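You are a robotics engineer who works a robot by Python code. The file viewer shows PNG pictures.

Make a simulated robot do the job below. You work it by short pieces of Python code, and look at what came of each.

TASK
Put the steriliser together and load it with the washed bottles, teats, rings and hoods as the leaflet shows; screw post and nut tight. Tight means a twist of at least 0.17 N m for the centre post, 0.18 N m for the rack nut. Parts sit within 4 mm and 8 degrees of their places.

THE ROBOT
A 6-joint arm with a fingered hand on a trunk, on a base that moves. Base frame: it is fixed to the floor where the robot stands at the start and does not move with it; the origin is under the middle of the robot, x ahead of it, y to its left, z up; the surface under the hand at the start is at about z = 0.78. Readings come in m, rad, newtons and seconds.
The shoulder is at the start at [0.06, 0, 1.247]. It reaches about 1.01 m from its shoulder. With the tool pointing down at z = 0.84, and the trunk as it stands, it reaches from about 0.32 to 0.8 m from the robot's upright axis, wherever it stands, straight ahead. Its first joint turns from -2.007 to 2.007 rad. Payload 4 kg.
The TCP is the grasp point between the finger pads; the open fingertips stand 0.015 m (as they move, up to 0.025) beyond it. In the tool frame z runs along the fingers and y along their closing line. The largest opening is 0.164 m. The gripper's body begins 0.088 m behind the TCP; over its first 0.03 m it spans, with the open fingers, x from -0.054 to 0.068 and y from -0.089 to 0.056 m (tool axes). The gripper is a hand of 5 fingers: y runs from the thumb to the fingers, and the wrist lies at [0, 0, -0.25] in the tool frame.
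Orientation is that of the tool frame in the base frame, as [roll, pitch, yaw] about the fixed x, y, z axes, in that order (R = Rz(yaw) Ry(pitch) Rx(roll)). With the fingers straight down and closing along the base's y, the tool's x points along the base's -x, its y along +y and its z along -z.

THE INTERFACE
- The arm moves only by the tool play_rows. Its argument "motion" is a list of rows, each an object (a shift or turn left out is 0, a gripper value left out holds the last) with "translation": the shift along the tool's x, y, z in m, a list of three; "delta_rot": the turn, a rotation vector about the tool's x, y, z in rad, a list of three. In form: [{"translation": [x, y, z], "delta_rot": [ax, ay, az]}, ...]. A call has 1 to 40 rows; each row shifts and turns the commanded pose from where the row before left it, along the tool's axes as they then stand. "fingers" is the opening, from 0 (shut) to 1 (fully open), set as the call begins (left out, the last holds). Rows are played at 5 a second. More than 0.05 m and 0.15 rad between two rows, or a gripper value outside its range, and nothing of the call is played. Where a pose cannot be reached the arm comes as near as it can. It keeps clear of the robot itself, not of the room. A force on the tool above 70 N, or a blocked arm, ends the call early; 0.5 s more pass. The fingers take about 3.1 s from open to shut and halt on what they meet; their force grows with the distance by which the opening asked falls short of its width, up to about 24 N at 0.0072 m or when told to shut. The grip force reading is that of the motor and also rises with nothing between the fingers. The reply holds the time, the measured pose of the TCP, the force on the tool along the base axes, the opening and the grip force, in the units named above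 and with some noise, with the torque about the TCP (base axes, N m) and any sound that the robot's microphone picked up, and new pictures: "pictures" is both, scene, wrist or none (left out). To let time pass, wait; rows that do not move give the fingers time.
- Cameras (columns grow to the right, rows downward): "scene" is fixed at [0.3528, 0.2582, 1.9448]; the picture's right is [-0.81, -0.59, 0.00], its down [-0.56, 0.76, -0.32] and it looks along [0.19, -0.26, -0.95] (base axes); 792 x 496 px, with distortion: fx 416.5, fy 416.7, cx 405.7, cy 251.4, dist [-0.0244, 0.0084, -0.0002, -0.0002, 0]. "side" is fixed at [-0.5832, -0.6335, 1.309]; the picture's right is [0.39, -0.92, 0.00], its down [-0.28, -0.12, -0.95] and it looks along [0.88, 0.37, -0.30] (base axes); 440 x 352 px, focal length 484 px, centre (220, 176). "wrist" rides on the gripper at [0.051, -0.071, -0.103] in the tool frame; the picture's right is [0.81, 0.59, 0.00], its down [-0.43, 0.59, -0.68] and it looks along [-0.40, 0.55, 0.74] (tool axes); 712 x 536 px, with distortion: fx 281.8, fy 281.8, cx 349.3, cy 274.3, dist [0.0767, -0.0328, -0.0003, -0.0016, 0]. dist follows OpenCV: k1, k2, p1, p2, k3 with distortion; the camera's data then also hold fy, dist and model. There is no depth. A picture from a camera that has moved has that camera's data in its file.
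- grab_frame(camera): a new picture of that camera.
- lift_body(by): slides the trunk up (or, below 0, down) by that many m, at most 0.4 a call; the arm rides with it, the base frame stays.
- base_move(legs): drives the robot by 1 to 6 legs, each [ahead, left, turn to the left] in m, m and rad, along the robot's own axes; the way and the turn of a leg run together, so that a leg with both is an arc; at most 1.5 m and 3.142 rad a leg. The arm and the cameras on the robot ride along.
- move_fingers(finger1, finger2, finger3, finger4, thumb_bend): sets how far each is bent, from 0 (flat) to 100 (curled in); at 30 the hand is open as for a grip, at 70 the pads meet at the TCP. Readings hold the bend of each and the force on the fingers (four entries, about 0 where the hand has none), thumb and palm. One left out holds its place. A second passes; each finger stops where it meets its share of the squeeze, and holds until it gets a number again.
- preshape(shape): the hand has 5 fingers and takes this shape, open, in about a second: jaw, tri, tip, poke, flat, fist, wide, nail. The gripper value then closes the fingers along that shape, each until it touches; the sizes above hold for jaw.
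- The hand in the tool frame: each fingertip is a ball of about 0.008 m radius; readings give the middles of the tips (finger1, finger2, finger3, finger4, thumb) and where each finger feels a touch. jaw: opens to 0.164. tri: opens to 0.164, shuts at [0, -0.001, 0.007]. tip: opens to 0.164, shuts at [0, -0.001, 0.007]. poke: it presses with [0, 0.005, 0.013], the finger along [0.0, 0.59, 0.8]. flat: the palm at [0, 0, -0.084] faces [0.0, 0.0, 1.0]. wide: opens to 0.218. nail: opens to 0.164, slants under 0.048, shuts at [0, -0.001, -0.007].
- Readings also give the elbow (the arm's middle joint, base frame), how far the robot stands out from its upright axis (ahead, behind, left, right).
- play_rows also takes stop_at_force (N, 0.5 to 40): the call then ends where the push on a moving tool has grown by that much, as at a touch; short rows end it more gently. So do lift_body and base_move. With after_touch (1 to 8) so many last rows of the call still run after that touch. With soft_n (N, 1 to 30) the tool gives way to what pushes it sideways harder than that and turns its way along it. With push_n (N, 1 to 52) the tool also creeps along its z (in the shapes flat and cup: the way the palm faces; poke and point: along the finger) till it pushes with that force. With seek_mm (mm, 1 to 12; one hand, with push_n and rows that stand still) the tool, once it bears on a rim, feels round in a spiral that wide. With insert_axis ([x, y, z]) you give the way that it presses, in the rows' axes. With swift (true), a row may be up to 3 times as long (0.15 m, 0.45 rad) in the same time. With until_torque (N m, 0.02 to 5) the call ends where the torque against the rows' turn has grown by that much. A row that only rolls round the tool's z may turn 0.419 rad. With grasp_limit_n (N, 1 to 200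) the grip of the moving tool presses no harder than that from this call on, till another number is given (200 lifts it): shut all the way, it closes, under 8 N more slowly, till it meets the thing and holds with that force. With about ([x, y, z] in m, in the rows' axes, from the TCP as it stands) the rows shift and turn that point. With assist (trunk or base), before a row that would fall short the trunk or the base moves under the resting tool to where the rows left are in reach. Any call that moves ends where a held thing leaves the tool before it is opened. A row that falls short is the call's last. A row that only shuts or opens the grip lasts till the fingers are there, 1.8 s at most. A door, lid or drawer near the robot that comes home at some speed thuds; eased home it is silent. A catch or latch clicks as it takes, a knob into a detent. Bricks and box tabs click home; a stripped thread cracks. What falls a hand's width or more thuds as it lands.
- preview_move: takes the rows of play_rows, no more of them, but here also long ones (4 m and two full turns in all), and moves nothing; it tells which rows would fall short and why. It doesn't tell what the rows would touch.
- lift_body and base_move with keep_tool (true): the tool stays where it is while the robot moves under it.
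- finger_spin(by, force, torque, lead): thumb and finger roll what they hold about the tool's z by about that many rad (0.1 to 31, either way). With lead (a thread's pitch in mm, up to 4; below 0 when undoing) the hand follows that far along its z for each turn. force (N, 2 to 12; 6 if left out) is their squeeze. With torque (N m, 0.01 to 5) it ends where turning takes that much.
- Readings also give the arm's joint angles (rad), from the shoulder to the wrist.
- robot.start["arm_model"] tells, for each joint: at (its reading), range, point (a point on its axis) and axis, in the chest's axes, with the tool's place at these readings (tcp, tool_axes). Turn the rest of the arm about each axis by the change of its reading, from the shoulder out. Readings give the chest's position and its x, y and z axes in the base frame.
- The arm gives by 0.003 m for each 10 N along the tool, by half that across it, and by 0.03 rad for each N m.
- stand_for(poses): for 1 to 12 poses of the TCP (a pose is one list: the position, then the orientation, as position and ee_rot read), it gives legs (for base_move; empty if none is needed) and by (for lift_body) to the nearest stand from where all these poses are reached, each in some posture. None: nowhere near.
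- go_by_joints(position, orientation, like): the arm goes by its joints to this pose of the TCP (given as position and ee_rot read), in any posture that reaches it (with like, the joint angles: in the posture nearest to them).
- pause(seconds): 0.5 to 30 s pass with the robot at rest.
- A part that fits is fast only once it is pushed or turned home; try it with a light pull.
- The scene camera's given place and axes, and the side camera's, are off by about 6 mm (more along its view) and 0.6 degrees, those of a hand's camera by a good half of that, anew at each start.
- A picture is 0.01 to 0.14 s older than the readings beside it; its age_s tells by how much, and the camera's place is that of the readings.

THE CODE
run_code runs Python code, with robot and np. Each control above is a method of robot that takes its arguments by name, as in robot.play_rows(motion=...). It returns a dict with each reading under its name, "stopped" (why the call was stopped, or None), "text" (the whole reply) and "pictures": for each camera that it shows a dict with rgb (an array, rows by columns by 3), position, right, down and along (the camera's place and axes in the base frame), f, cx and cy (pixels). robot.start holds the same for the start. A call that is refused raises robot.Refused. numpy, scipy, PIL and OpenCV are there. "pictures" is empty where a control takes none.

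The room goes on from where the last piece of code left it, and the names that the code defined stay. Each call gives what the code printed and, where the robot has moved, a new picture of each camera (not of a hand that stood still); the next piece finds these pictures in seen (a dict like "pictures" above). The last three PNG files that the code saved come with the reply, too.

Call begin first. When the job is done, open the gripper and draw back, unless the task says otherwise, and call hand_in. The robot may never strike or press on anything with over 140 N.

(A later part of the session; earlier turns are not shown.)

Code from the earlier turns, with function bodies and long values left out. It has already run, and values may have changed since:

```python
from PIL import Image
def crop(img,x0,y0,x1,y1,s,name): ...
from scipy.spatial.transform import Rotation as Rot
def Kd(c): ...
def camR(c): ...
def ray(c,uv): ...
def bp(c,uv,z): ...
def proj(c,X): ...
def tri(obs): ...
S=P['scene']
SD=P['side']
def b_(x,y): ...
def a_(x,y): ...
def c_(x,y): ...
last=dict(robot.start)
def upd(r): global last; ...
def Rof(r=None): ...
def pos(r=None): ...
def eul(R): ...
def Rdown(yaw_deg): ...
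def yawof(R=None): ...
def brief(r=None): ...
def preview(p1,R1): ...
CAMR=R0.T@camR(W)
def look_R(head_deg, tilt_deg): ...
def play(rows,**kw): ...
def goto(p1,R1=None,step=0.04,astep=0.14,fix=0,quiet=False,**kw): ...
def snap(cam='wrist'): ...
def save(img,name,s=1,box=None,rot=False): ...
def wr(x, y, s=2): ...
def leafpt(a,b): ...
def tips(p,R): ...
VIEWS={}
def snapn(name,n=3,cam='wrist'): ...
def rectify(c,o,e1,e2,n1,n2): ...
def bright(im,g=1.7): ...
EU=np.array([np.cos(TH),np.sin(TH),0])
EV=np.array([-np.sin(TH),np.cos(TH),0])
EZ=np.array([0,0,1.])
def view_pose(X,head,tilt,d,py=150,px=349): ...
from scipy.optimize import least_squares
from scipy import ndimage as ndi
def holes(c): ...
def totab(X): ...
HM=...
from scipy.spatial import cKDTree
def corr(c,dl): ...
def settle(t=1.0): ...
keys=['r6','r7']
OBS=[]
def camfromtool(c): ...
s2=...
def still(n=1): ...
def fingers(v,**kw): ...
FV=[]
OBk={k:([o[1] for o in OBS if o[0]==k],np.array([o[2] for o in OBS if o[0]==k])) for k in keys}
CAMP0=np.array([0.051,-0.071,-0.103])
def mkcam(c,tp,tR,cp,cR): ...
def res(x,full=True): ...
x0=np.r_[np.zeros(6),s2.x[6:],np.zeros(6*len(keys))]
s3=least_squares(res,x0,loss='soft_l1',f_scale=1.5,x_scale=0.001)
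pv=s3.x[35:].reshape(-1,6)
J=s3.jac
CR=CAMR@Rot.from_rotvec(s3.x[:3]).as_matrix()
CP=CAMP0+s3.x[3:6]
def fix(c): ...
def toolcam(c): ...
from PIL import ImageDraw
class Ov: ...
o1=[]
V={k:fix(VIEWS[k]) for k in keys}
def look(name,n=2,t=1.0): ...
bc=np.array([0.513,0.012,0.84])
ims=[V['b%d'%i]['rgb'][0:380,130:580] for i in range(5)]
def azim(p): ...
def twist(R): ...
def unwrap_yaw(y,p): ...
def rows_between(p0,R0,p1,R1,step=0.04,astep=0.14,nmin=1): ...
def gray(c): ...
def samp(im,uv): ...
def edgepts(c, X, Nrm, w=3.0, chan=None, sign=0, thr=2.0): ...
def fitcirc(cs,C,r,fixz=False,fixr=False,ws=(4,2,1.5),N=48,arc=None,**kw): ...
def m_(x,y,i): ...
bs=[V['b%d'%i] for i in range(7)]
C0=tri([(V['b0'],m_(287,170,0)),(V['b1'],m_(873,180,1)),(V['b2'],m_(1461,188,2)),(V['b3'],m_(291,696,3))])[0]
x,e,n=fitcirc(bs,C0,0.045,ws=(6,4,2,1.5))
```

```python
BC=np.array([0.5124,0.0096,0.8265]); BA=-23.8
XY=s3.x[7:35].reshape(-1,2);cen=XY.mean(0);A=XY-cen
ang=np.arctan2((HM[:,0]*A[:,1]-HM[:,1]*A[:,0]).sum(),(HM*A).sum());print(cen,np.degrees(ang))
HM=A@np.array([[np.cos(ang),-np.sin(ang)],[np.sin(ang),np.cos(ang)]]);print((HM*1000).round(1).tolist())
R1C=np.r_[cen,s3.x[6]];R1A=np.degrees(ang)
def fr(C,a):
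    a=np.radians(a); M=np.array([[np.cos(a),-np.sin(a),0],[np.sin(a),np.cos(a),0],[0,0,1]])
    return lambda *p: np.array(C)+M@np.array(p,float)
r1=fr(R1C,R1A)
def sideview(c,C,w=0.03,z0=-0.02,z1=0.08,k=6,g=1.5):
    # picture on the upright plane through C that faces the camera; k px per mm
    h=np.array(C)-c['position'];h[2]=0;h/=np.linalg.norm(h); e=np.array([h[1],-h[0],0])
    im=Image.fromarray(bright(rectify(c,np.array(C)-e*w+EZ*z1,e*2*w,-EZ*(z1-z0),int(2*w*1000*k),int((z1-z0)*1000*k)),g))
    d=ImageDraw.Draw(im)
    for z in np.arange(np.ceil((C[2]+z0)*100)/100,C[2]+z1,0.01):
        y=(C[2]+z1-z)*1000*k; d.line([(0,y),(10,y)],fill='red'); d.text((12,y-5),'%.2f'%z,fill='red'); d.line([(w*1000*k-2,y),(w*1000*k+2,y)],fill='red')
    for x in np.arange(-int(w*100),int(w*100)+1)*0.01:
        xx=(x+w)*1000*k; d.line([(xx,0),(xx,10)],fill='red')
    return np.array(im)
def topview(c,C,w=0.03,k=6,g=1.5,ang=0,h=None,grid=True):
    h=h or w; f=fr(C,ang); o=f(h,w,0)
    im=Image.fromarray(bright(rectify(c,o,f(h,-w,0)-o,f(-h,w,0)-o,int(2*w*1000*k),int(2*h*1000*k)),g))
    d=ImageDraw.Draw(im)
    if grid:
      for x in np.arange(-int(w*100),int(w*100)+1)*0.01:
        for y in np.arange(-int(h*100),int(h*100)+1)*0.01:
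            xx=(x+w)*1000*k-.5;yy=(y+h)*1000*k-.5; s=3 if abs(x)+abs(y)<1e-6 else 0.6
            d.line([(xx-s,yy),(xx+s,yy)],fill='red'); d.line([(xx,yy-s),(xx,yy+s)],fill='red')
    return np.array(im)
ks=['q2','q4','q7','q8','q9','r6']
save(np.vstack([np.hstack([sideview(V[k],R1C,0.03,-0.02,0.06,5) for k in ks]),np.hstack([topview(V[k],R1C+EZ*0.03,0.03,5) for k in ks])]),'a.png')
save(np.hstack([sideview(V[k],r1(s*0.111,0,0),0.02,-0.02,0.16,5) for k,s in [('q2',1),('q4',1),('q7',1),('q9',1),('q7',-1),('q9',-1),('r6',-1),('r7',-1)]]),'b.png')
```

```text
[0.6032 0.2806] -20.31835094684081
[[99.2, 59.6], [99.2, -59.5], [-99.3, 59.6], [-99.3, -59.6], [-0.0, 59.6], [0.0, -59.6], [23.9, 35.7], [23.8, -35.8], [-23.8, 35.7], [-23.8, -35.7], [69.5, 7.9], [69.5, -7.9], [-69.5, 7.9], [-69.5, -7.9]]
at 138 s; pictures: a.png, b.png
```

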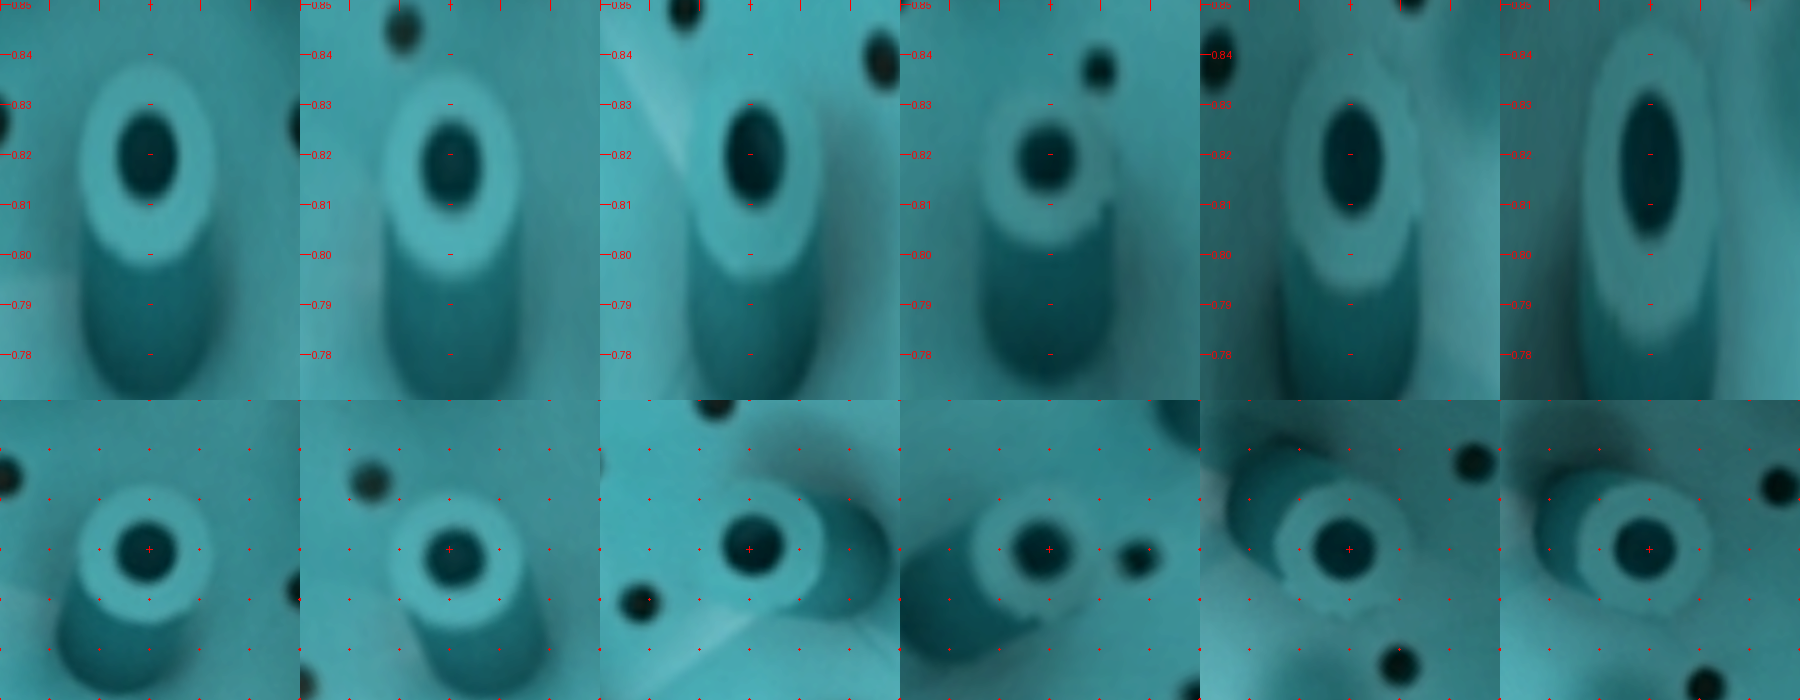

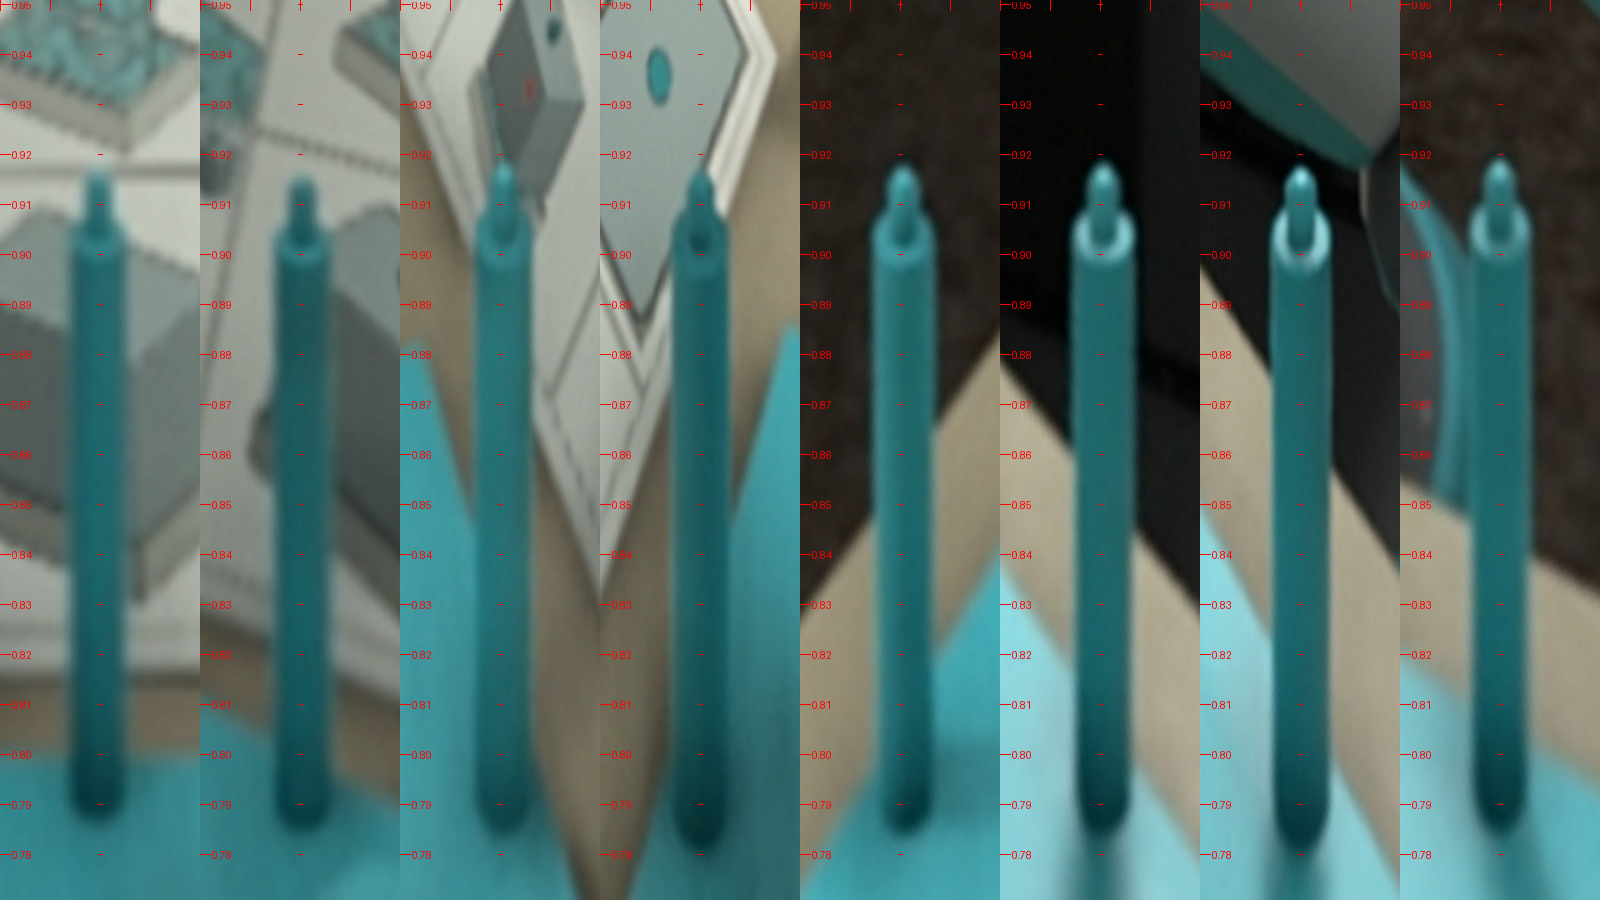

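```python
goto([0.47,-0.03,1.03],Rdown(-80),quiet=True)
def tab(u,v,z): return EU*u+EV*v+EZ*z
for i,(X,h,t,d,py) in enumerate([(tab(0.50,-0.10,0.79),-110,0,0.34,170),(tab(0.60,-0.15,0.79),-20,0,0.36,220),(tab(0.55,-0.15,0.79),70,0,0.34,150),(tab(0.74,-0.13,0.82),-20,15,0.36,200),(tab(0.62,-0.12,0.80),-70,0,0.36,220)]):
    p,R=view_pose(X,h,t,d,py)
    tp=totab(tips(p,R)); print(p,tp[:,2].min(),tp[:,0].max(),tp[:,1].max())
    assert tp[:,2].min()>0.95 and not ((tp[:,0]>0.64)&(tp[:,1]>0.0)).any()
    goto(p,R,quiet=True); look('m%d'%i)
ims=[V['m%d'%i]['rgb'][0:380,130:580] for i in range(5)]
save(bright(np.vstack([np.hstack(ims[:3]),np.hstack(ims[3:]+[ims[0]*0])]),1.4),'a.png',1.4)
save(bright(snap('side')['rgb'],2.2),'b.png',4,box=(0,220,330,352))
```

```text
[ 0.4518 -0.2232  1.0017] 1.0126113117637474 0.6129903831301453 0.036085572351374016
[ 0.4197 -0.3075  0.9935] 1.0043845843643 0.6173583522575128 -0.03645803592201248
[ 0.4602 -0.3463  1.009 ] 1.0198631618165648 0.6615837895352432 -0.053056195355480756
[ 0.5283 -0.3248  1.0074] 0.9933153199467327 0.7181429480641488 -0.016262146448043333
[ 0.5095 -0.2256  1.0035] 1.0143845843643 0.6658556243061511 0.07676198321746312
Traceback (most recent call last):
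  File "code19", line 7, in <module>
    assert tp[:,2].min()>0.95 and not ((tp[:,0]>0.64)&(tp[:,1]>0.0)).any()
           ^^^^^^^^^^^^^^^^^^^^^^^^^^^^^^^^^^^^^^^^^^^^^^^^^^^^^^^^^^^^^^^
AssertionError
at 155 s; pictures: scene, wrist, side
```

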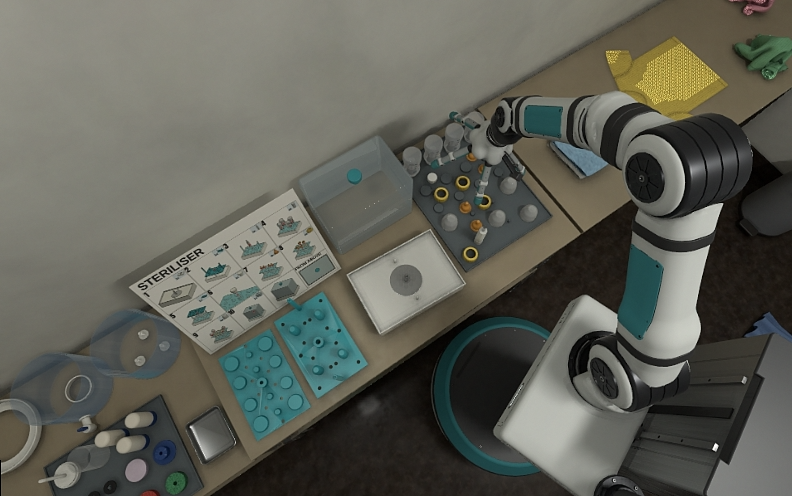

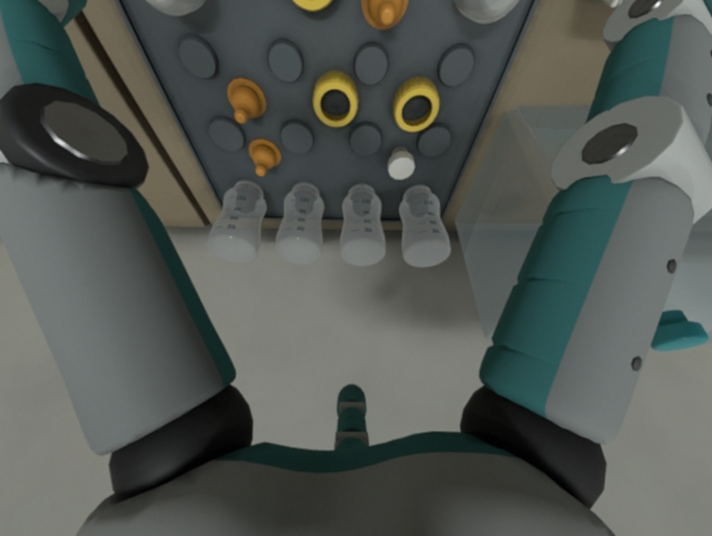

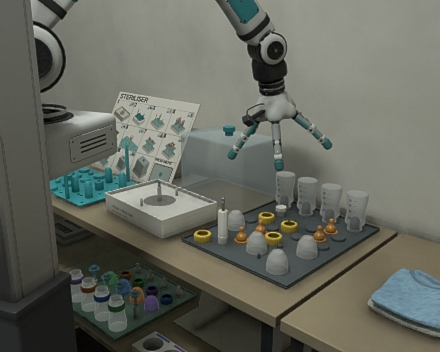

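```python
ims=[V['m%d'%i]['rgb'][0:380,130:580] for i in range(4)]
save(bright(np.vstack([np.hstack(ims[:2]),np.hstack(ims[2:])]),1.4),'a.png',1.9)
save(bright(snap('side')['rgb'],2.2),'b.png',4,box=(0,220,330,352))
save(np.hstack([topview(V[k],tab(0.6,-0.125,0.79),0.18,2,1.5,-19.6,0.22,False) for k in('m1','m2')]),'c.png')
```

```text
at 155 s; pictures: a.png, b.png, c.png
```

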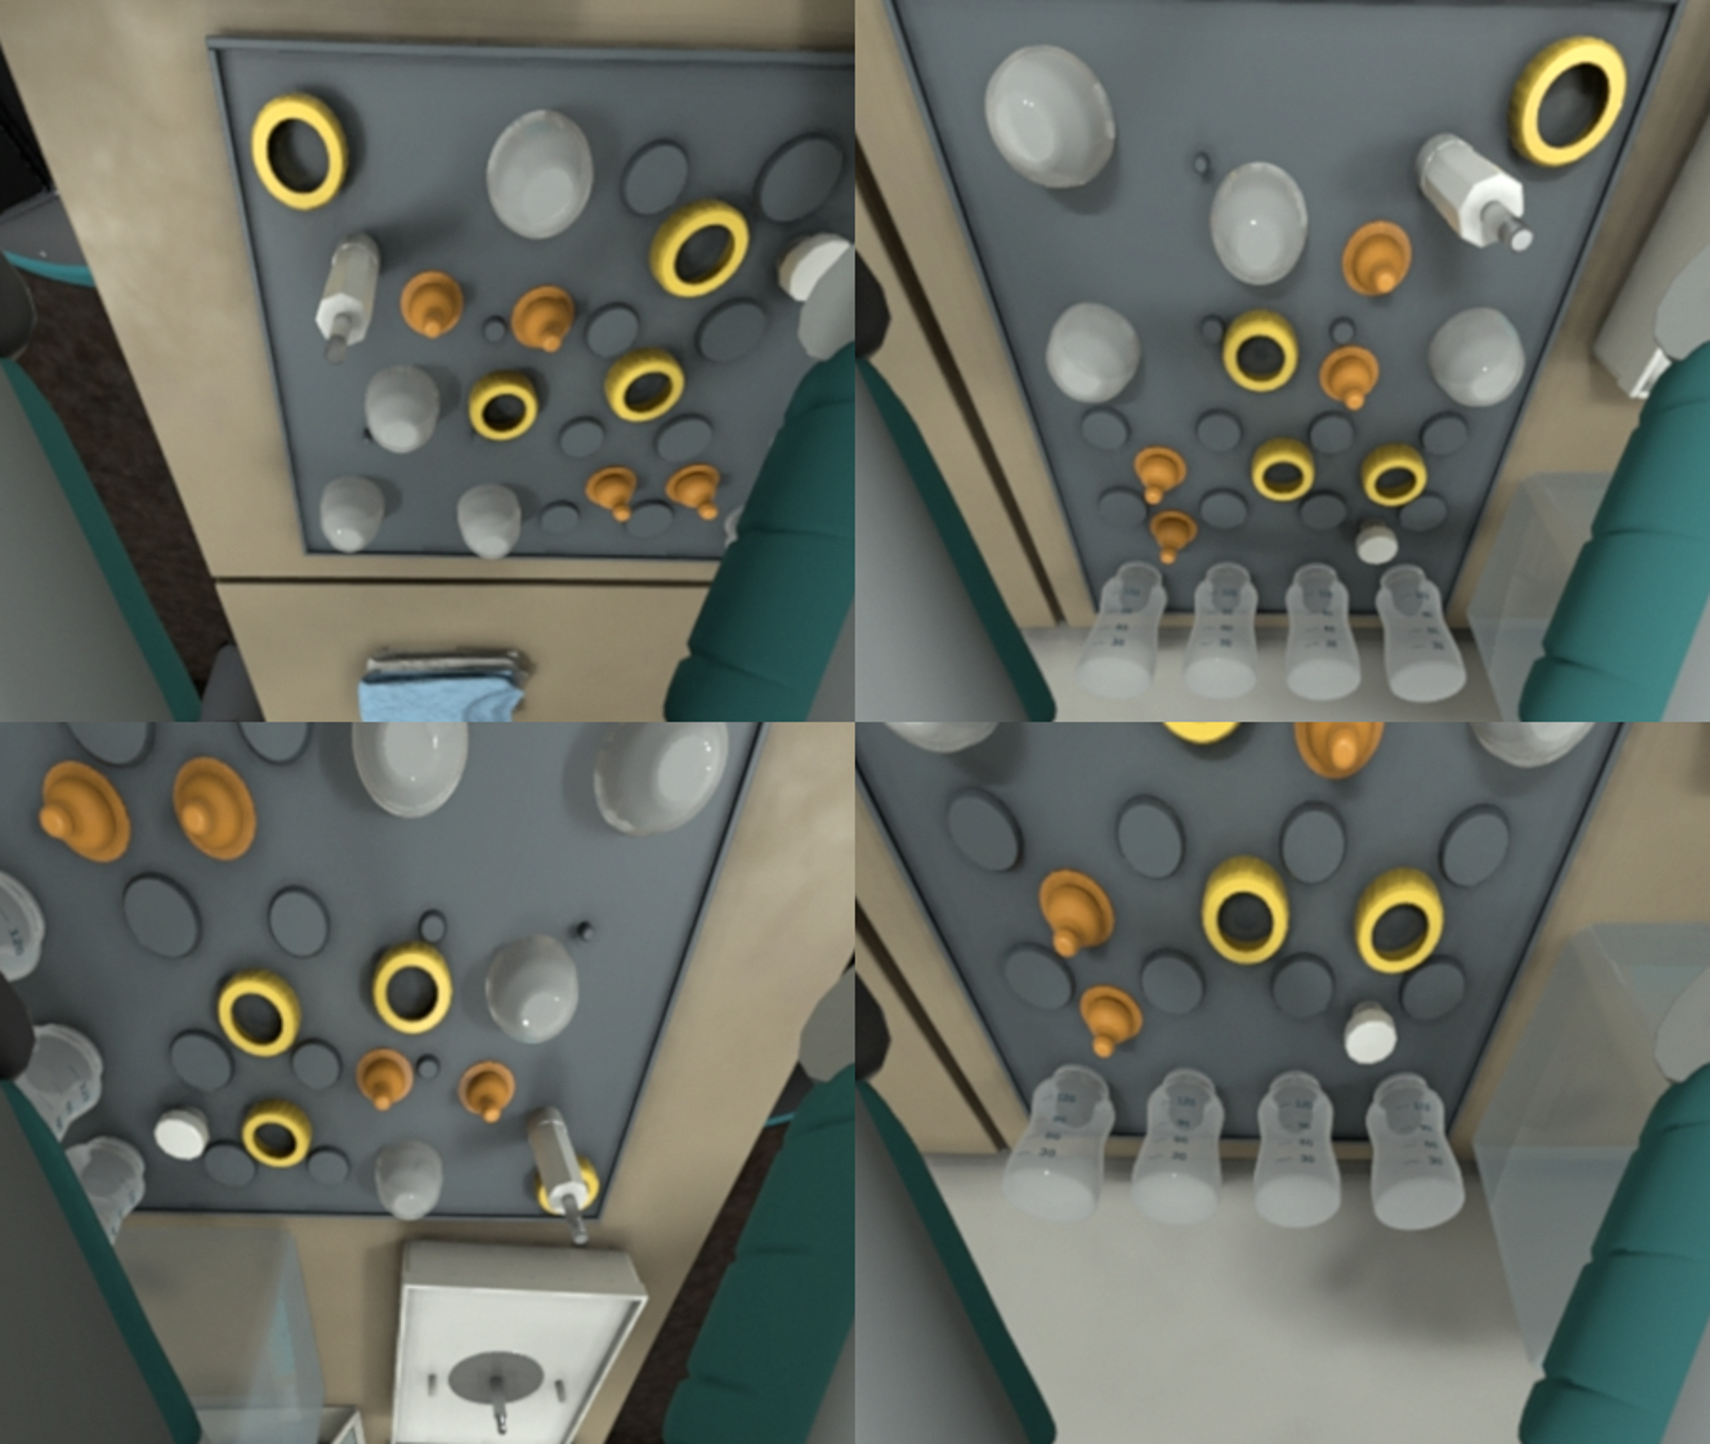

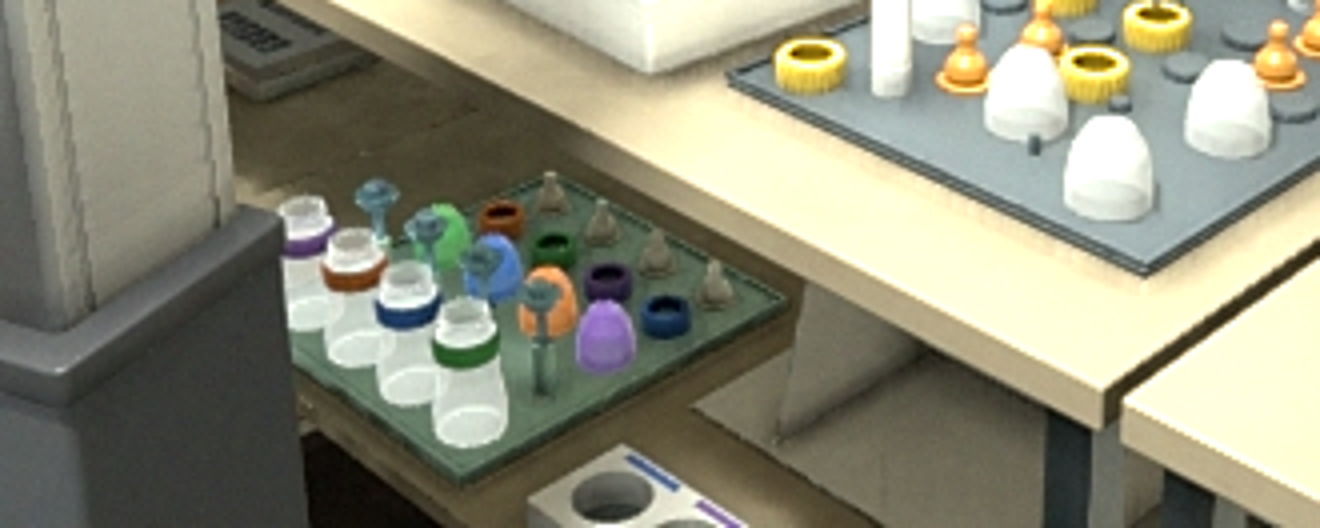

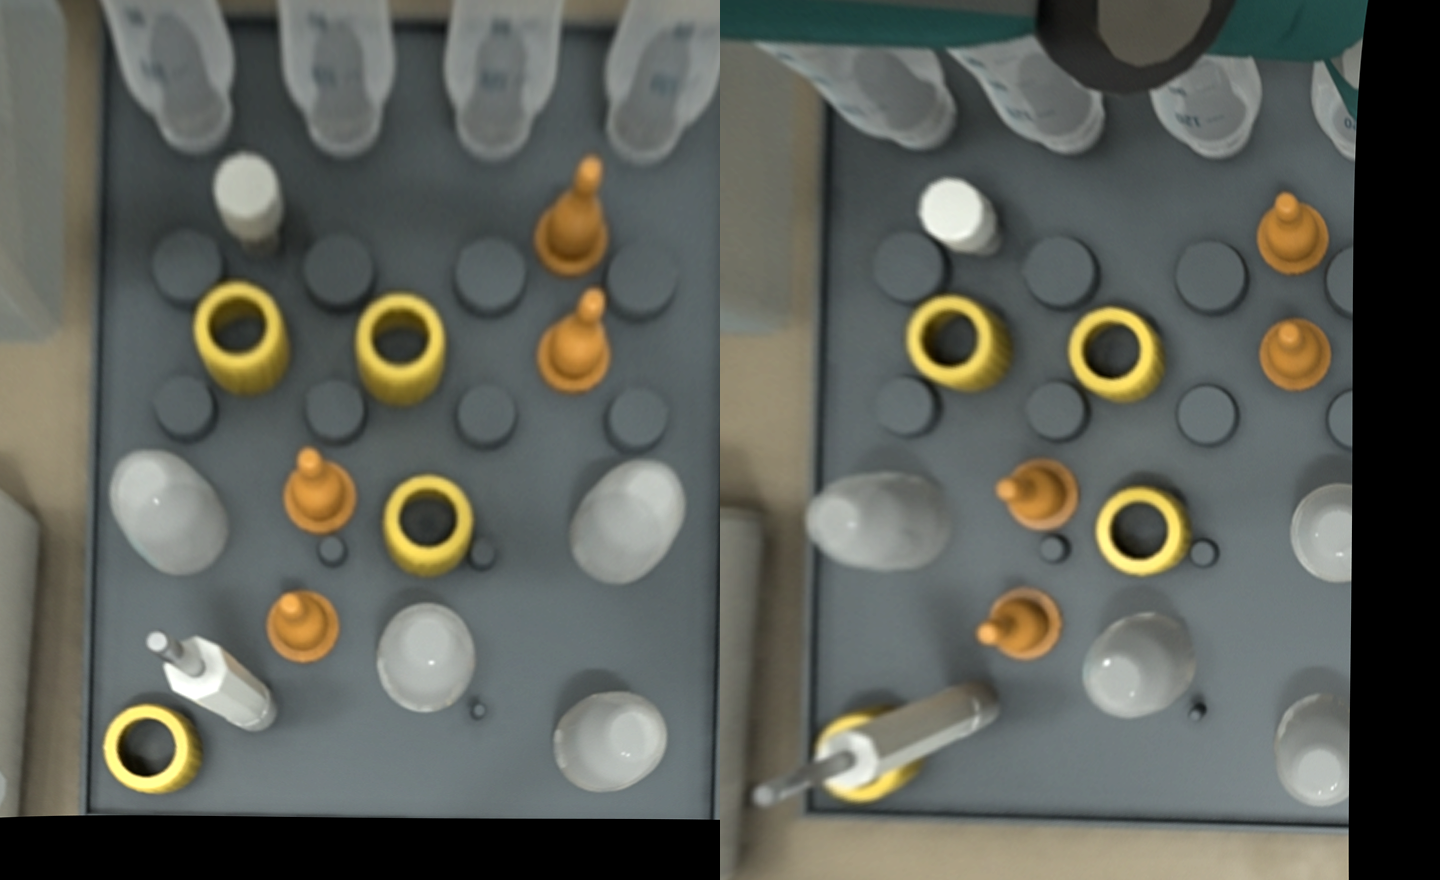

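```python
def err(p,R):
    return (np.array(p)-pos())*1000,np.degrees(Rot.from_matrix(R@Rof().T).as_rotvec())
def fine(p,R,tol=0.5,atol=0.2,it=3,verbose=False):
    for i in range(it+1):
        settle(0.5 if i else 0.7); e,a=err(p,R)
        if verbose: print('  err',e.round(1),a.round(2))
        if (np.linalg.norm(e[:2])<tol and abs(e[2])<1.5*tol and np.linalg.norm(a)<atol) or i==it: break
        goto(p,R,quiet=True)
    return e.round(1),a.round(2)
def opening(m,**kw): return fingers(m/0.164,**kw)
goto([0.45,-0.15,1.06],Rdown(-80),quiet=True)
upd(robot.preshape(shape='jaw')); opening(0.048)
RG=Rdown(R1A-90-54.1)
goto([0.55,0.25,1.02],RG,quiet=True)
goto(R1C+EZ*0.15,RG)
print(fine(R1C+EZ*0.15,RG,verbose=True))
goto(R1C+EZ*0.07,RG,step=0.02)
print(fine(R1C+EZ*0.07,RG,verbose=True))
c=look('g1')
print(fitcirc([c],R1C+EZ*0.0285,0.00625,fixz=True))
```

```text
t 165.4 p [0.6035 0.2799 0.9403] yaw -164.8 z [-0.     0.001 -1.   ] F [-0.6, -0.2, 0.0] T [0.0, 0.01, 0.01] open 0.049 ff [0.0, 0.0, 0.1, 0.0, 0.0, 0.0] q [-0.473, 0.86, 0.0, 1.485, 0.002, 0.792, 1.775]  
  err [-0.6  0.6  0.9] [-0.06  0.1   0.34]
  err [-0.3  0.4  0.3] [ 0.03  0.01 -0.23]
  err [-1.9 -0.8  0.1] [0.03 0.01 0.34]
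  err [ 1.6  1.3 -0.6] [ 0.09 -0.21 -0.29]
(array([ 1.6,  1.3, -0.6]), array([ 0.09, -0.21, -0.29]))
t 170.6 p [0.6052 0.2823 0.8609] yaw -164.6 z [ 0.     0.003 -1.   ] F [-0.2, -0.4, -0.2] T [-0.02, 0.01, 0.02] open 0.049 ff [0.1, 0.0, 0.1, 0.1, 0.0, 0.0] q [-0.476, 1.021, 0.0, 1.426, 0.002, 0.691, 1.778]  
  err [-1.7 -1.6 -0.3] [-0.16  0.02  0.28]
  err [0.6 1.7 0.2] [-0.05  0.05 -0.23]
  err [ 0.5 -2.1 -1.3] [-0.05  0.05 -0.23]
  err [-0.5  1.3  1.2] [0.06 0.13 0.34]
(array([-0.5,  1.3,  1.2]), array([0.06, 0.13, 0.34]))
(array([0.5958, 0.2843, 0.8194, 0.0165]), 0.26, 9)
at 176 s; pictures: scene, wrist, side
```

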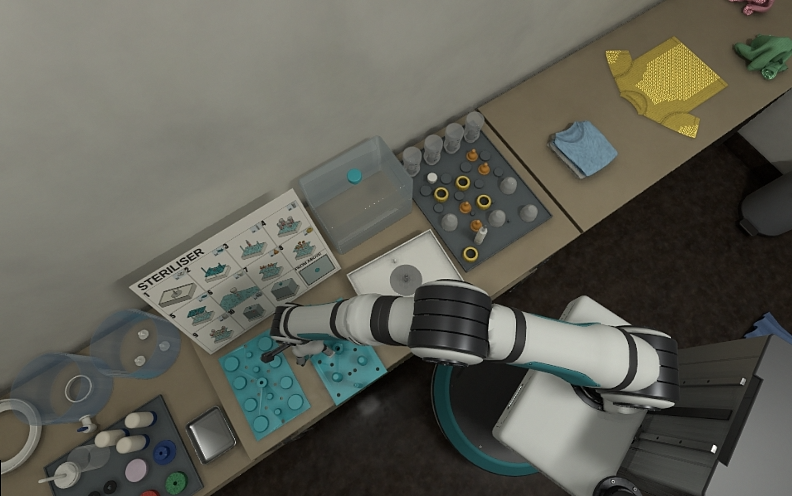

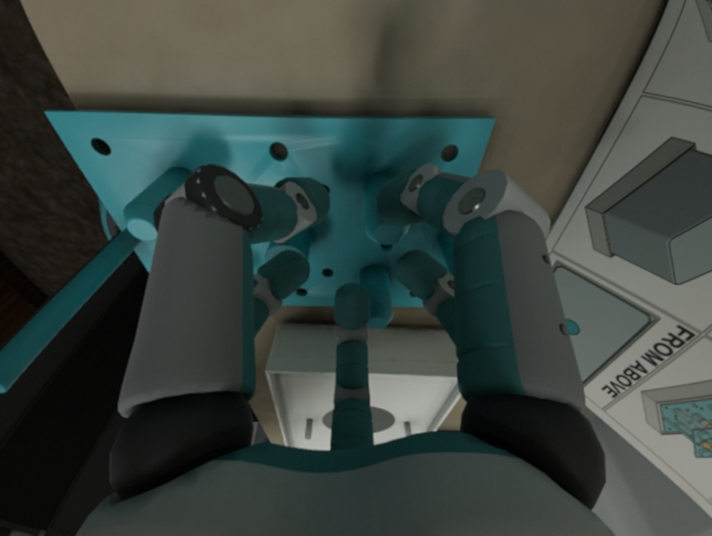

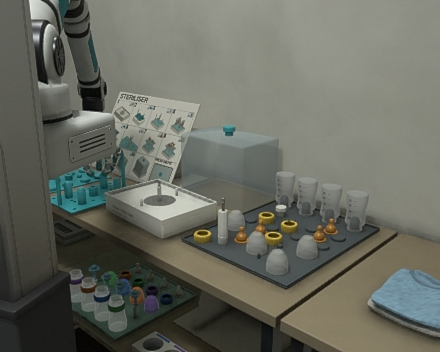

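```python
s=snapn('s',3,'scene'); sd=snapn('sd',3,'side')
a=np.hstack([S['rgb'][260:450,200:440],s['rgb'][260:450,200:440]]); save(bright(a,1.4),'a.png',3.6)
a=np.hstack([SD['rgb'][100:240,30:200],sd['rgb'][100:240,30:200]]); save(bright(a,1.6),'b.png',5)
c=V['g1']; h=holes(c); X=bp(c,h[:,:2],R1C[2]); print(np.c_[h.round(1),(totab(X-R1C)*1000).round(1)])
print(last['text'])
```

```text
[[ 100.6  146.1  205.1 -140.5   29.1    0. ]
 [ 278.7  150.6  209.   -41.3   26.7    0. ]
 [ 448.7  152.1  181.7   57.2   23.9    0. ]
 [ 112.1  226.5  190.4 -165.6  -24.2    0. ]
 [ 292.   232.3  135.9  -43.   -29.9    0. ]
 [ 108.   241.6   11.6 -176.   -36.9    0. ]
 [ 132.2  254.6   48.9 -165.6  -49.2    0. ]
 [ 327.1  271.8   48.7  -20.5  -69.     0. ]
 [ 301.2  291.4   55.3  -44.9  -92.     0. ]
 [ 332.5  307.6   13.1  -18.8 -114.3    0. ]
 [ 394.9  308.1   22.7   39.2 -115.9    0. ]
 [ 357.5  333.3  154.     4.3 -155.1    0. ]
 [   1.4  347.6   12.9 -365.3 -170.7    0. ]
 [ 705.5  423.7   98.7  541.8 -397.2    0. ]
 [ 705.5  444.7  120.8  627.9 -500.6    0. ]
 [ 374.1  443.6    8.2   34.3 -490.3    0. ]]
time: 175.6
position: [0.6037, 0.2793, 0.8597]
ee_rot: [3.14, -0.002, 0.266]
wrist_force: [0.1, 0.2, -0.3]
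mean force: [0.14, -0.14, -0.09]
wrist_torque: [-0.01, 0.0, 0.02]
opening: 0.049
finger_force: 0.1
shape: jaw
bend: [58.0, 59.0, 59.0, 58.0, 58.0]
finger forces: [0.0, 0.0, 0.0, 0.1, 0.1, 0.0]
fingertips: [[0.0303, -0.0097, 0.0058], [0.0188, 0.0248, 0.0057], [-0.0187, 0.0257, 0.0062], [-0.0305, -0.0095, 0.0061], [0.0006, -0.032, 0.0063]]
joint angles: [-0.473, 1.021, 0.0, 1.431, 0.0, 0.688, 1.777]
elbow: [0.3463, 0.1454, 1.3972]
trunk travel left (down, up): [-0.775, 0.215]
robot x, y, heading: [0.0005, -0.0006, -0.001]
stands out: [0.67, 0.308, 0.389, 0.308]
chest position: [0.0025, 0.002, 1.2472]
chest axes: [[1.0, 0.0, -0.0019], [0.0, 1.0, -0.002], [0.0019, 0.002, 1.0]]
at 176 s; pictures: a.png, b.png
```

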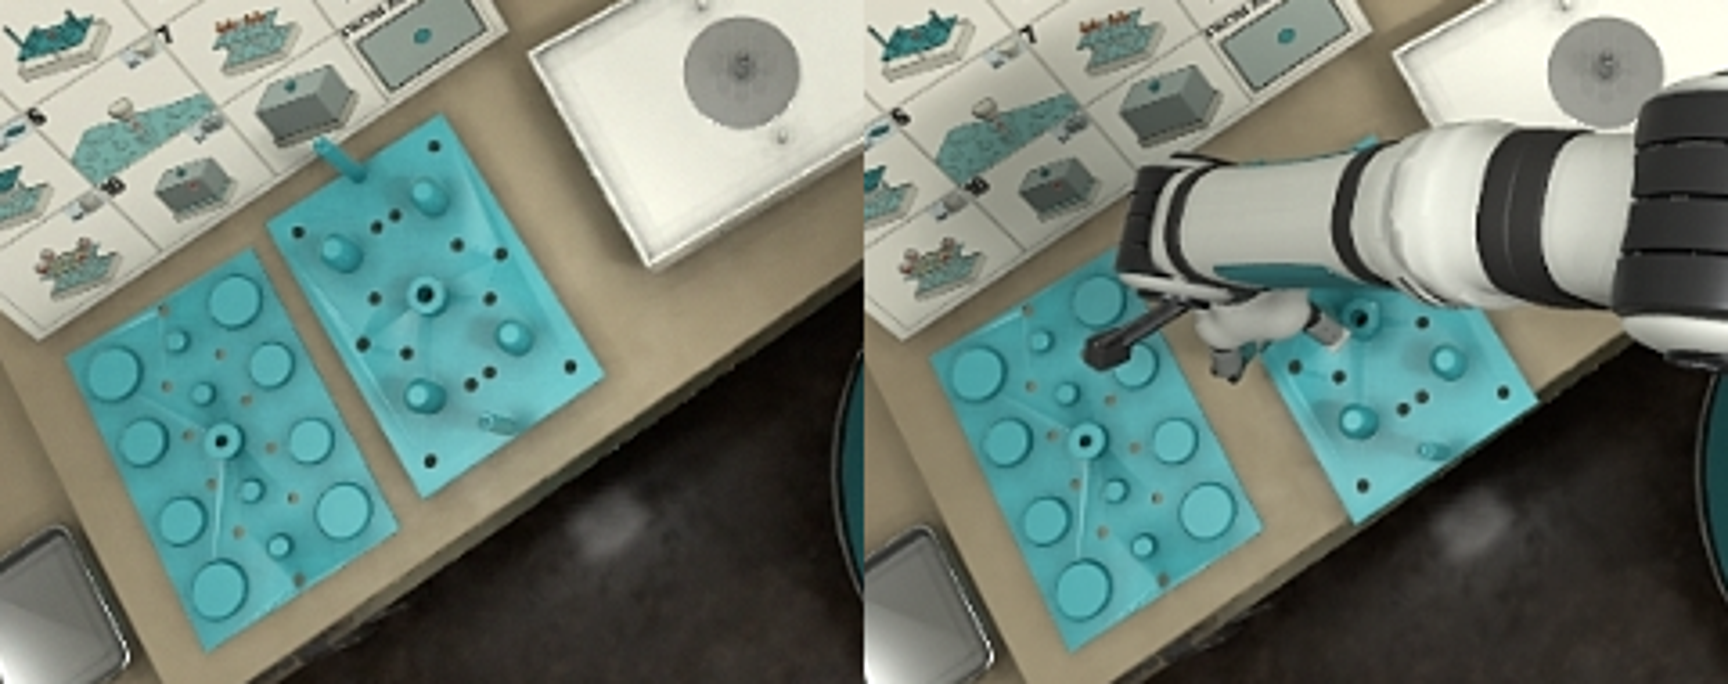

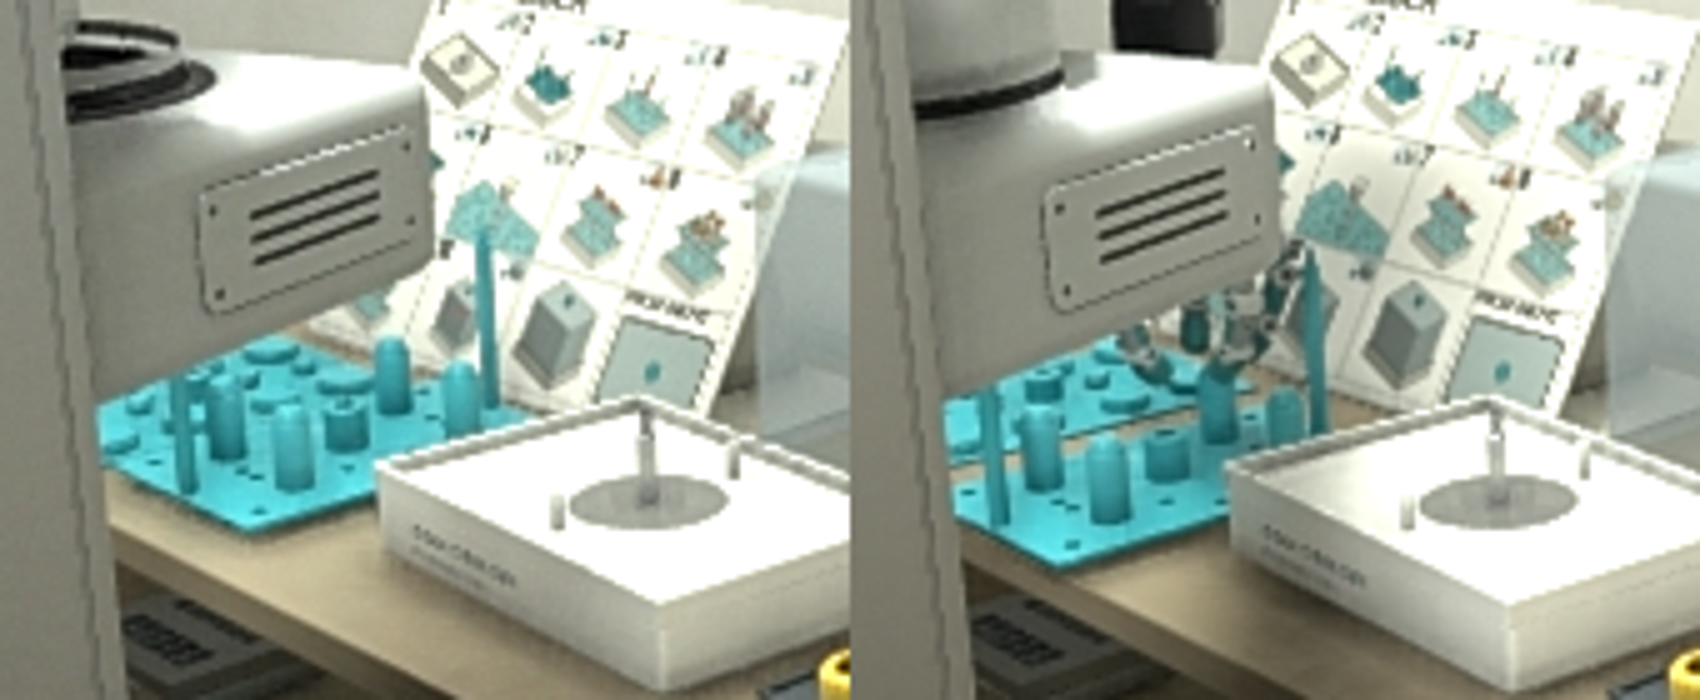

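```python
goto(pos()+EZ*0.10,RG,step=0.02)
R1n=R1C-0.042*EU-0.033*EV
goto(R1n+EZ*0.16,RG,step=0.02)
def fitrack(c,C,a,HM,tol=4,h=None):
    h=holes(c) if h is None else h
    def pts(x): f=fr([x[0],x[1],x[3]],np.degrees(x[2])); return np.array([f(p[0],p[1],0) for p in HM])
    x=np.array([C[0],C[1],np.radians(a),C[2]])
    for t in(tol*2,tol,1.2):
        uv=proj(c,pts(x)); d,j=cKDTree(h[:,:2]).query(uv); ok=d<t
        s=least_squares(lambda y:(proj(c,pts(y)[ok])-h[j[ok],:2]).ravel(),x,loss='cauchy',f_scale=0.5 if t<2 else 2,x_scale=0.001); x=s.x
    return np.array([x[0],x[1],x[3]]),np.degrees(x[2]),int(ok.sum()),round(float(np.median(abs(s.fun))),2)
c=look('g2'); print(fitrack(c,R1n,R1A-1,HM))
R1n,R1An,_,_=fitrack(c,R1n,R1A-1,HM)
def shift(d,n=1,**kw):
    return play([{'translation':(Rof().T@np.array(d)/n).tolist()}]*n,**kw)
p0=pos(); tot=np.zeros(3)
for d in [(0,0,0),(.5,0,0),(.5,0,0),(.5,0,0),(.5,0,0),(-.5,0,0),(-.5,0,0),(-1,0,0),(0,.5,0),(0,.5,0),(0,.5,0),(0,.5,0),(0,-.5,0),(0,-.5,0),(0,-1,0),(0,0,-1),(0,0,-1),(0,0,2)]:
    shift(np.array(d)/1000); tot+=d; c=look('t',1,0.7); C,a,n,e=fitrack(c,R1n,R1An,HM)
    print(tot,'read',((pos()-p0)*1000).round(1),'vis',((pos()-p0-(C-R1n))*1000).round(1),'yaw read %.2f vis %.2f'%(yawof(),yawof()-(a-R1An)),n,e,last['joint angles'])
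```

```text
t 177.1 p [0.6046 0.2797 0.9594] yaw -164.2 z [-0.    -0.003 -1.   ] F [-0.1, 0.6, -0.4] T [0.0, -0.01, -0.01] open 0.049 ff [0.1, 0.1, 0.0, 0.1, 0.0, 0.1] q [-0.473, 0.824, 0.0, 1.492, 0.0, 0.822, 1.768]  
t 178.2 p [0.5513 0.2638 0.9502] yaw -164.6 z [-0.003  0.007 -1.   ] F [-0.6, -0.4, -0.4] T [0.01, -0.03, -0.02] open 0.049 ff [0.1, 0.0, 0.0, 0.1, 0.0, 0.0] q [-0.487, 0.724, 0.0, 1.712, 0.012, 0.702, 1.78]  
(array([0.5503, 0.2645, 0.7896]), np.float64(-20.971090319511767), 12, 0.08)
[0. 0. 0.] read [0. 0. 0.] vis [-0.  0. -0.] yaw read -164.59 vis -164.59 12 0.09 [-0.487, 0.724, 0.0, 1.712, 0.012, 0.703, 1.78]
[0.5 0.  0. ] read [ 0.  -1.5  1.4] vis [ 1.  -0.   0.7] yaw read -164.59 vis -164.57 12 0.06 [-0.485, 0.724, 0.0, 1.709, 0.012, 0.705, 1.778]
[1. 0. 0.] read [ 0.2 -1.1  1.2] vis [1.2 0.4 0.5] yaw read -164.59 vis -164.58 12 0.07 [-0.487, 0.726, 0.0, 1.707, 0.012, 0.707, 1.78]
[1.5 0.  0. ] read [ 0.2 -1.1  1.2] vis [1.2 0.4 0.6] yaw read -164.59 vis -164.59 12 0.06 [-0.487, 0.726, 0.0, 1.707, 0.012, 0.707, 1.78]
[2. 0. 0.] read [ 0.6 -1.4  1.2] vis [1.4 0.8 0.4] yaw read -164.59 vis -164.57 12 0.07 [-0.487, 0.728, 0.0, 1.705, 0.012, 0.707, 1.78]
[1.5 0.  0. ] read [ 0.6 -1.4  1.2] vis [1.4 0.8 0.4] yaw read -164.59 vis -164.57 12 0.07 [-0.487, 0.728, 0.0, 1.705, 0.012, 0.707, 1.78]
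[1. 0. 0.] read [ 0.6 -1.4  1.2] vis [1.4 0.8 0.4] yaw read -164.59 vis -164.57 12 0.08 [-0.487, 0.728, 0.0, 1.705, 0.012, 0.707, 1.78]
[0. 0. 0.] read [-1.1  0.8 -0.2] vis [-0.7  0.8  0.2] yaw read -164.59 vis -164.57 12 0.08 [-0.489, 0.724, 0.0, 1.712, 0.012, 0.703, 1.782]
[0.  0.5 0. ] read [-1.4  0.5  1.4] vis [-0.5  1.2  0. ] yaw read -164.59 vis -164.59 12 0.07 [-0.489, 0.724, 0.0, 1.71, 0.012, 0.703, 1.782]
[0. 1. 0.] read [-1.4  0.5  1.4] vis [-0.5  1.3  0. ] yaw read -164.59 vis -164.58 12 0.06 [-0.489, 0.724, 0.0, 1.71, 0.012, 0.703, 1.782]
[0.  1.5 0. ] read [0.1 2.  0.2] vis [0.  2.1 0.7] yaw read -164.59 vis -164.57 12 0.06 [-0.49, 0.724, 0.0, 1.709, 0.012, 0.705, 1.784]
[0. 2. 0.] read [0.1 2.  0.2] vis [-0.   2.   0.7] yaw read -164.59 vis -164.57 12 0.06 [-0.49, 0.724, 0.0, 1.709, 0.012, 0.705, 1.784]
[0.  1.5 0. ] read [0.1 2.  0.2] vis [-0.   2.   0.7] yaw read -164.59 vis -164.58 12 0.06 [-0.49, 0.724, 0.0, 1.709, 0.012, 0.705, 1.784]
[0. 1. 0.] read [-0.6  2.1  0.6] vis [-0.6  1.9  0.6] yaw read -164.59 vis -164.57 12 0.06 [-0.49, 0.724, 0.0, 1.71, 0.012, 0.705, 1.784]
[0. 0. 0.] read [-0.5  0.1  0.2] vis [-0.6  0.9  0.4] yaw read -164.59 vis -164.58 12 0.07 [-0.489, 0.724, 0.0, 1.712, 0.012, 0.703, 1.782]
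[ 0.  0. -1.] read [-0.6 -0.4 -1. ] vis [-0.6  0.3 -1. ] yaw read -164.59 vis -164.59 12 0.06 [-0.487, 0.726, 0.0, 1.712, 0.012, 0.702, 1.78]
[ 0.  0. -2.] read [ 0.  -0.4 -1.8] vis [-0.4  0.7 -2.1] yaw read -164.59 vis -164.57 12 0.08 [-0.489, 0.73, 0.0, 1.71, 0.012, 0.7, 1.782]
[0. 0. 0.] read [ 1.1 -1.   1.3] vis [0.1 0.1 0.6] yaw read -164.59 vis -164.58 12 0.07 [-0.487, 0.724, 0.0, 1.71, 0.012, 0.705, 1.78]
at 199 s; pictures: scene, wrist, side
```

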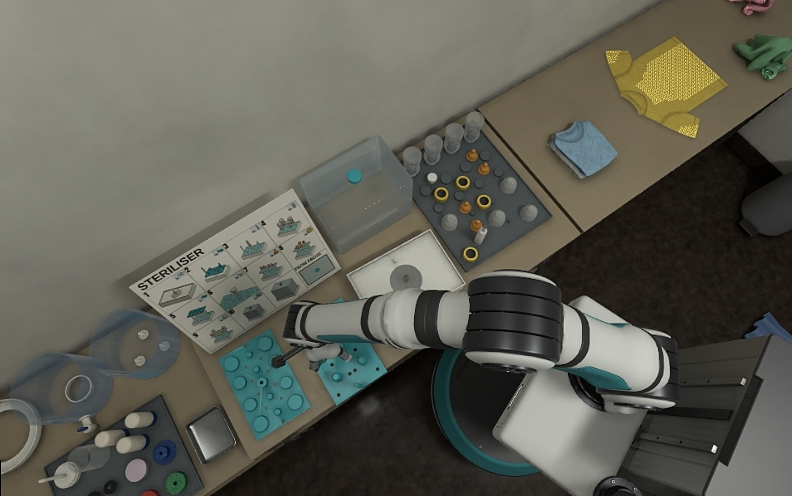

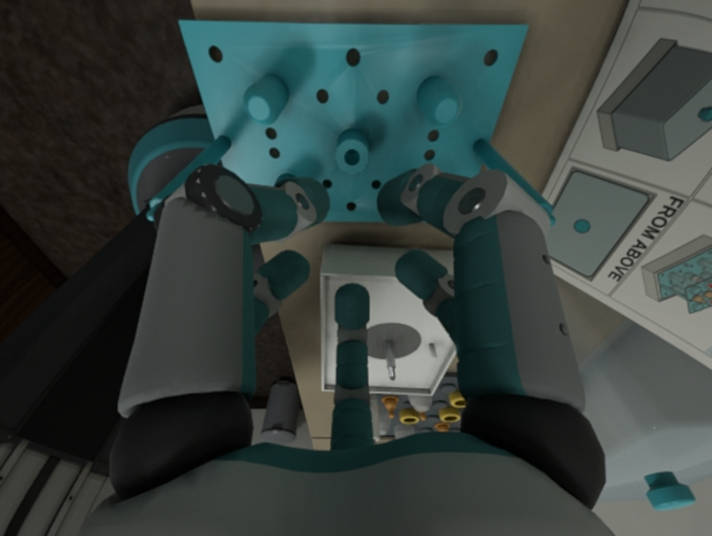

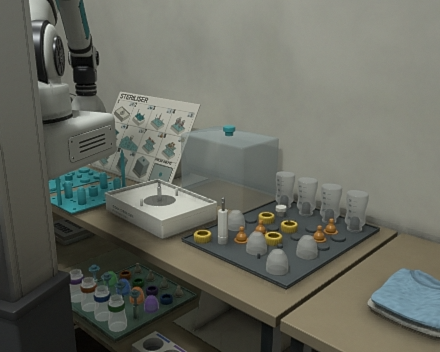

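```python
EST={'p':pos(),'R':Rof()}
def sync(g=1.0):
    EST['p']=EST['p']+g*(pos()-EST['p']); EST['R']=Rot.from_rotvec(g*Rot.from_matrix(Rof()@EST['R'].T).as_rotvec()).as_matrix()@EST['R']
def play(rows,gain=None,**kw):
    r=None;L=0
    for i in range(0,len(rows),40):
        r=upd(robot.play_rows(motion=rows[i:i+40],**kw))
        for w_ in rows[i:i+40]:
            t=np.array(w_.get('translation',[0,0,0.]));d=np.array(w_.get('delta_rot',[0,0,0.]))
            EST['p']=EST['p']+EST['R']@t; EST['R']=EST['R']@Rot.from_rotvec(d).as_matrix(); L+=np.linalg.norm(t)+0.1*np.linalg.norm(d)
        if r['stopped']: break
    if r['stopped'] or 'push_n' in kw or 'soft_n' in kw or np.linalg.norm(EST['p']-pos())>0.006: sync(1)
    elif gain is not None: sync(gain)
    elif L>0.15: sync(0.6)
    elif L>0.0005: sync(0.25)
    return r
def goto(p1,R1=None,step=0.04,astep=0.14,quiet=False,tail=0,**kw):
    R1=EST['R'] if R1 is None else R1
    r=play(rows_between(EST['p'],EST['R'],np.array(p1,float),R1,step,astep)+still(tail),**kw)
    if not quiet or r['stopped']: brief(r)
    return r
def shift(d,n=1,**kw):
    return play([{'translation':(EST['R'].T@np.array(d,float)/n).tolist()}]*n,**kw)
def fine(p,R,it=1):
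    for i in range(it):
        settle(0.6); sync(0.4); goto(p,R,quiet=True)
    settle(0.6); e,a=err(p,R); return e.round(1),a.round(2)
R1n=np.array([0.5505,0.2643,0.7902]); RG=Rdown(R1An-90-54.1)
goto(R1n+EZ*0.085,RG,step=0.02); print(fine(R1n+EZ*0.085,RG))
c=look('g3',1,0); r_=fitrack(c,R1n,R1An,HM); print(r_)
assert np.linalg.norm(r_[0]-R1n)<0.003
goto(R1n+EZ*0.0205,RG,step=0.01,stop_at_force=4)
c=look('g4'); r_=fitrack(c,R1n,R1An,HM); print(r_, pos())
```

```text
t 200.6 p [0.5493 0.2647 0.8744] yaw -165.1 z [-0.001 -0.003 -1.   ] F [0.4, 0.4, -0.3] T [0.0, 0.0, -0.02] open 0.049 ff [0.0, 0.1, 0.0, 0.0, 0.0, 0.0] q [-0.496, 0.881, 0.0, 1.672, -0.003, 0.588, 1.808]  
(array([1.3, 0.3, 0.1]), array([ 0.17, -0.07,  0.03]))
(array([0.5497, 0.2636, 0.7895]), np.float64(-20.992150045759246), 8, 0.1)
t 205.3 p [0.5495 0.2646 0.8109] yaw -165.1 z [-0.001 -0.003 -1.   ] F [0.2, -0.1, 0.3] T [0.01, -0.02, 0.0] open 0.049 ff [0.1, 0.1, 0.1, 0.0, 0.0, 0.0] q [-0.496, 1.028, 0.0, 1.6, -0.005, 0.513, 1.81]  
(array([0.5505, 0.2642, 0.7891]), np.float64(-21.135373240857156), 4, 0.11) [0.5497 0.2646 0.8111]
at 206 s; pictures: scene, wrist, side
```

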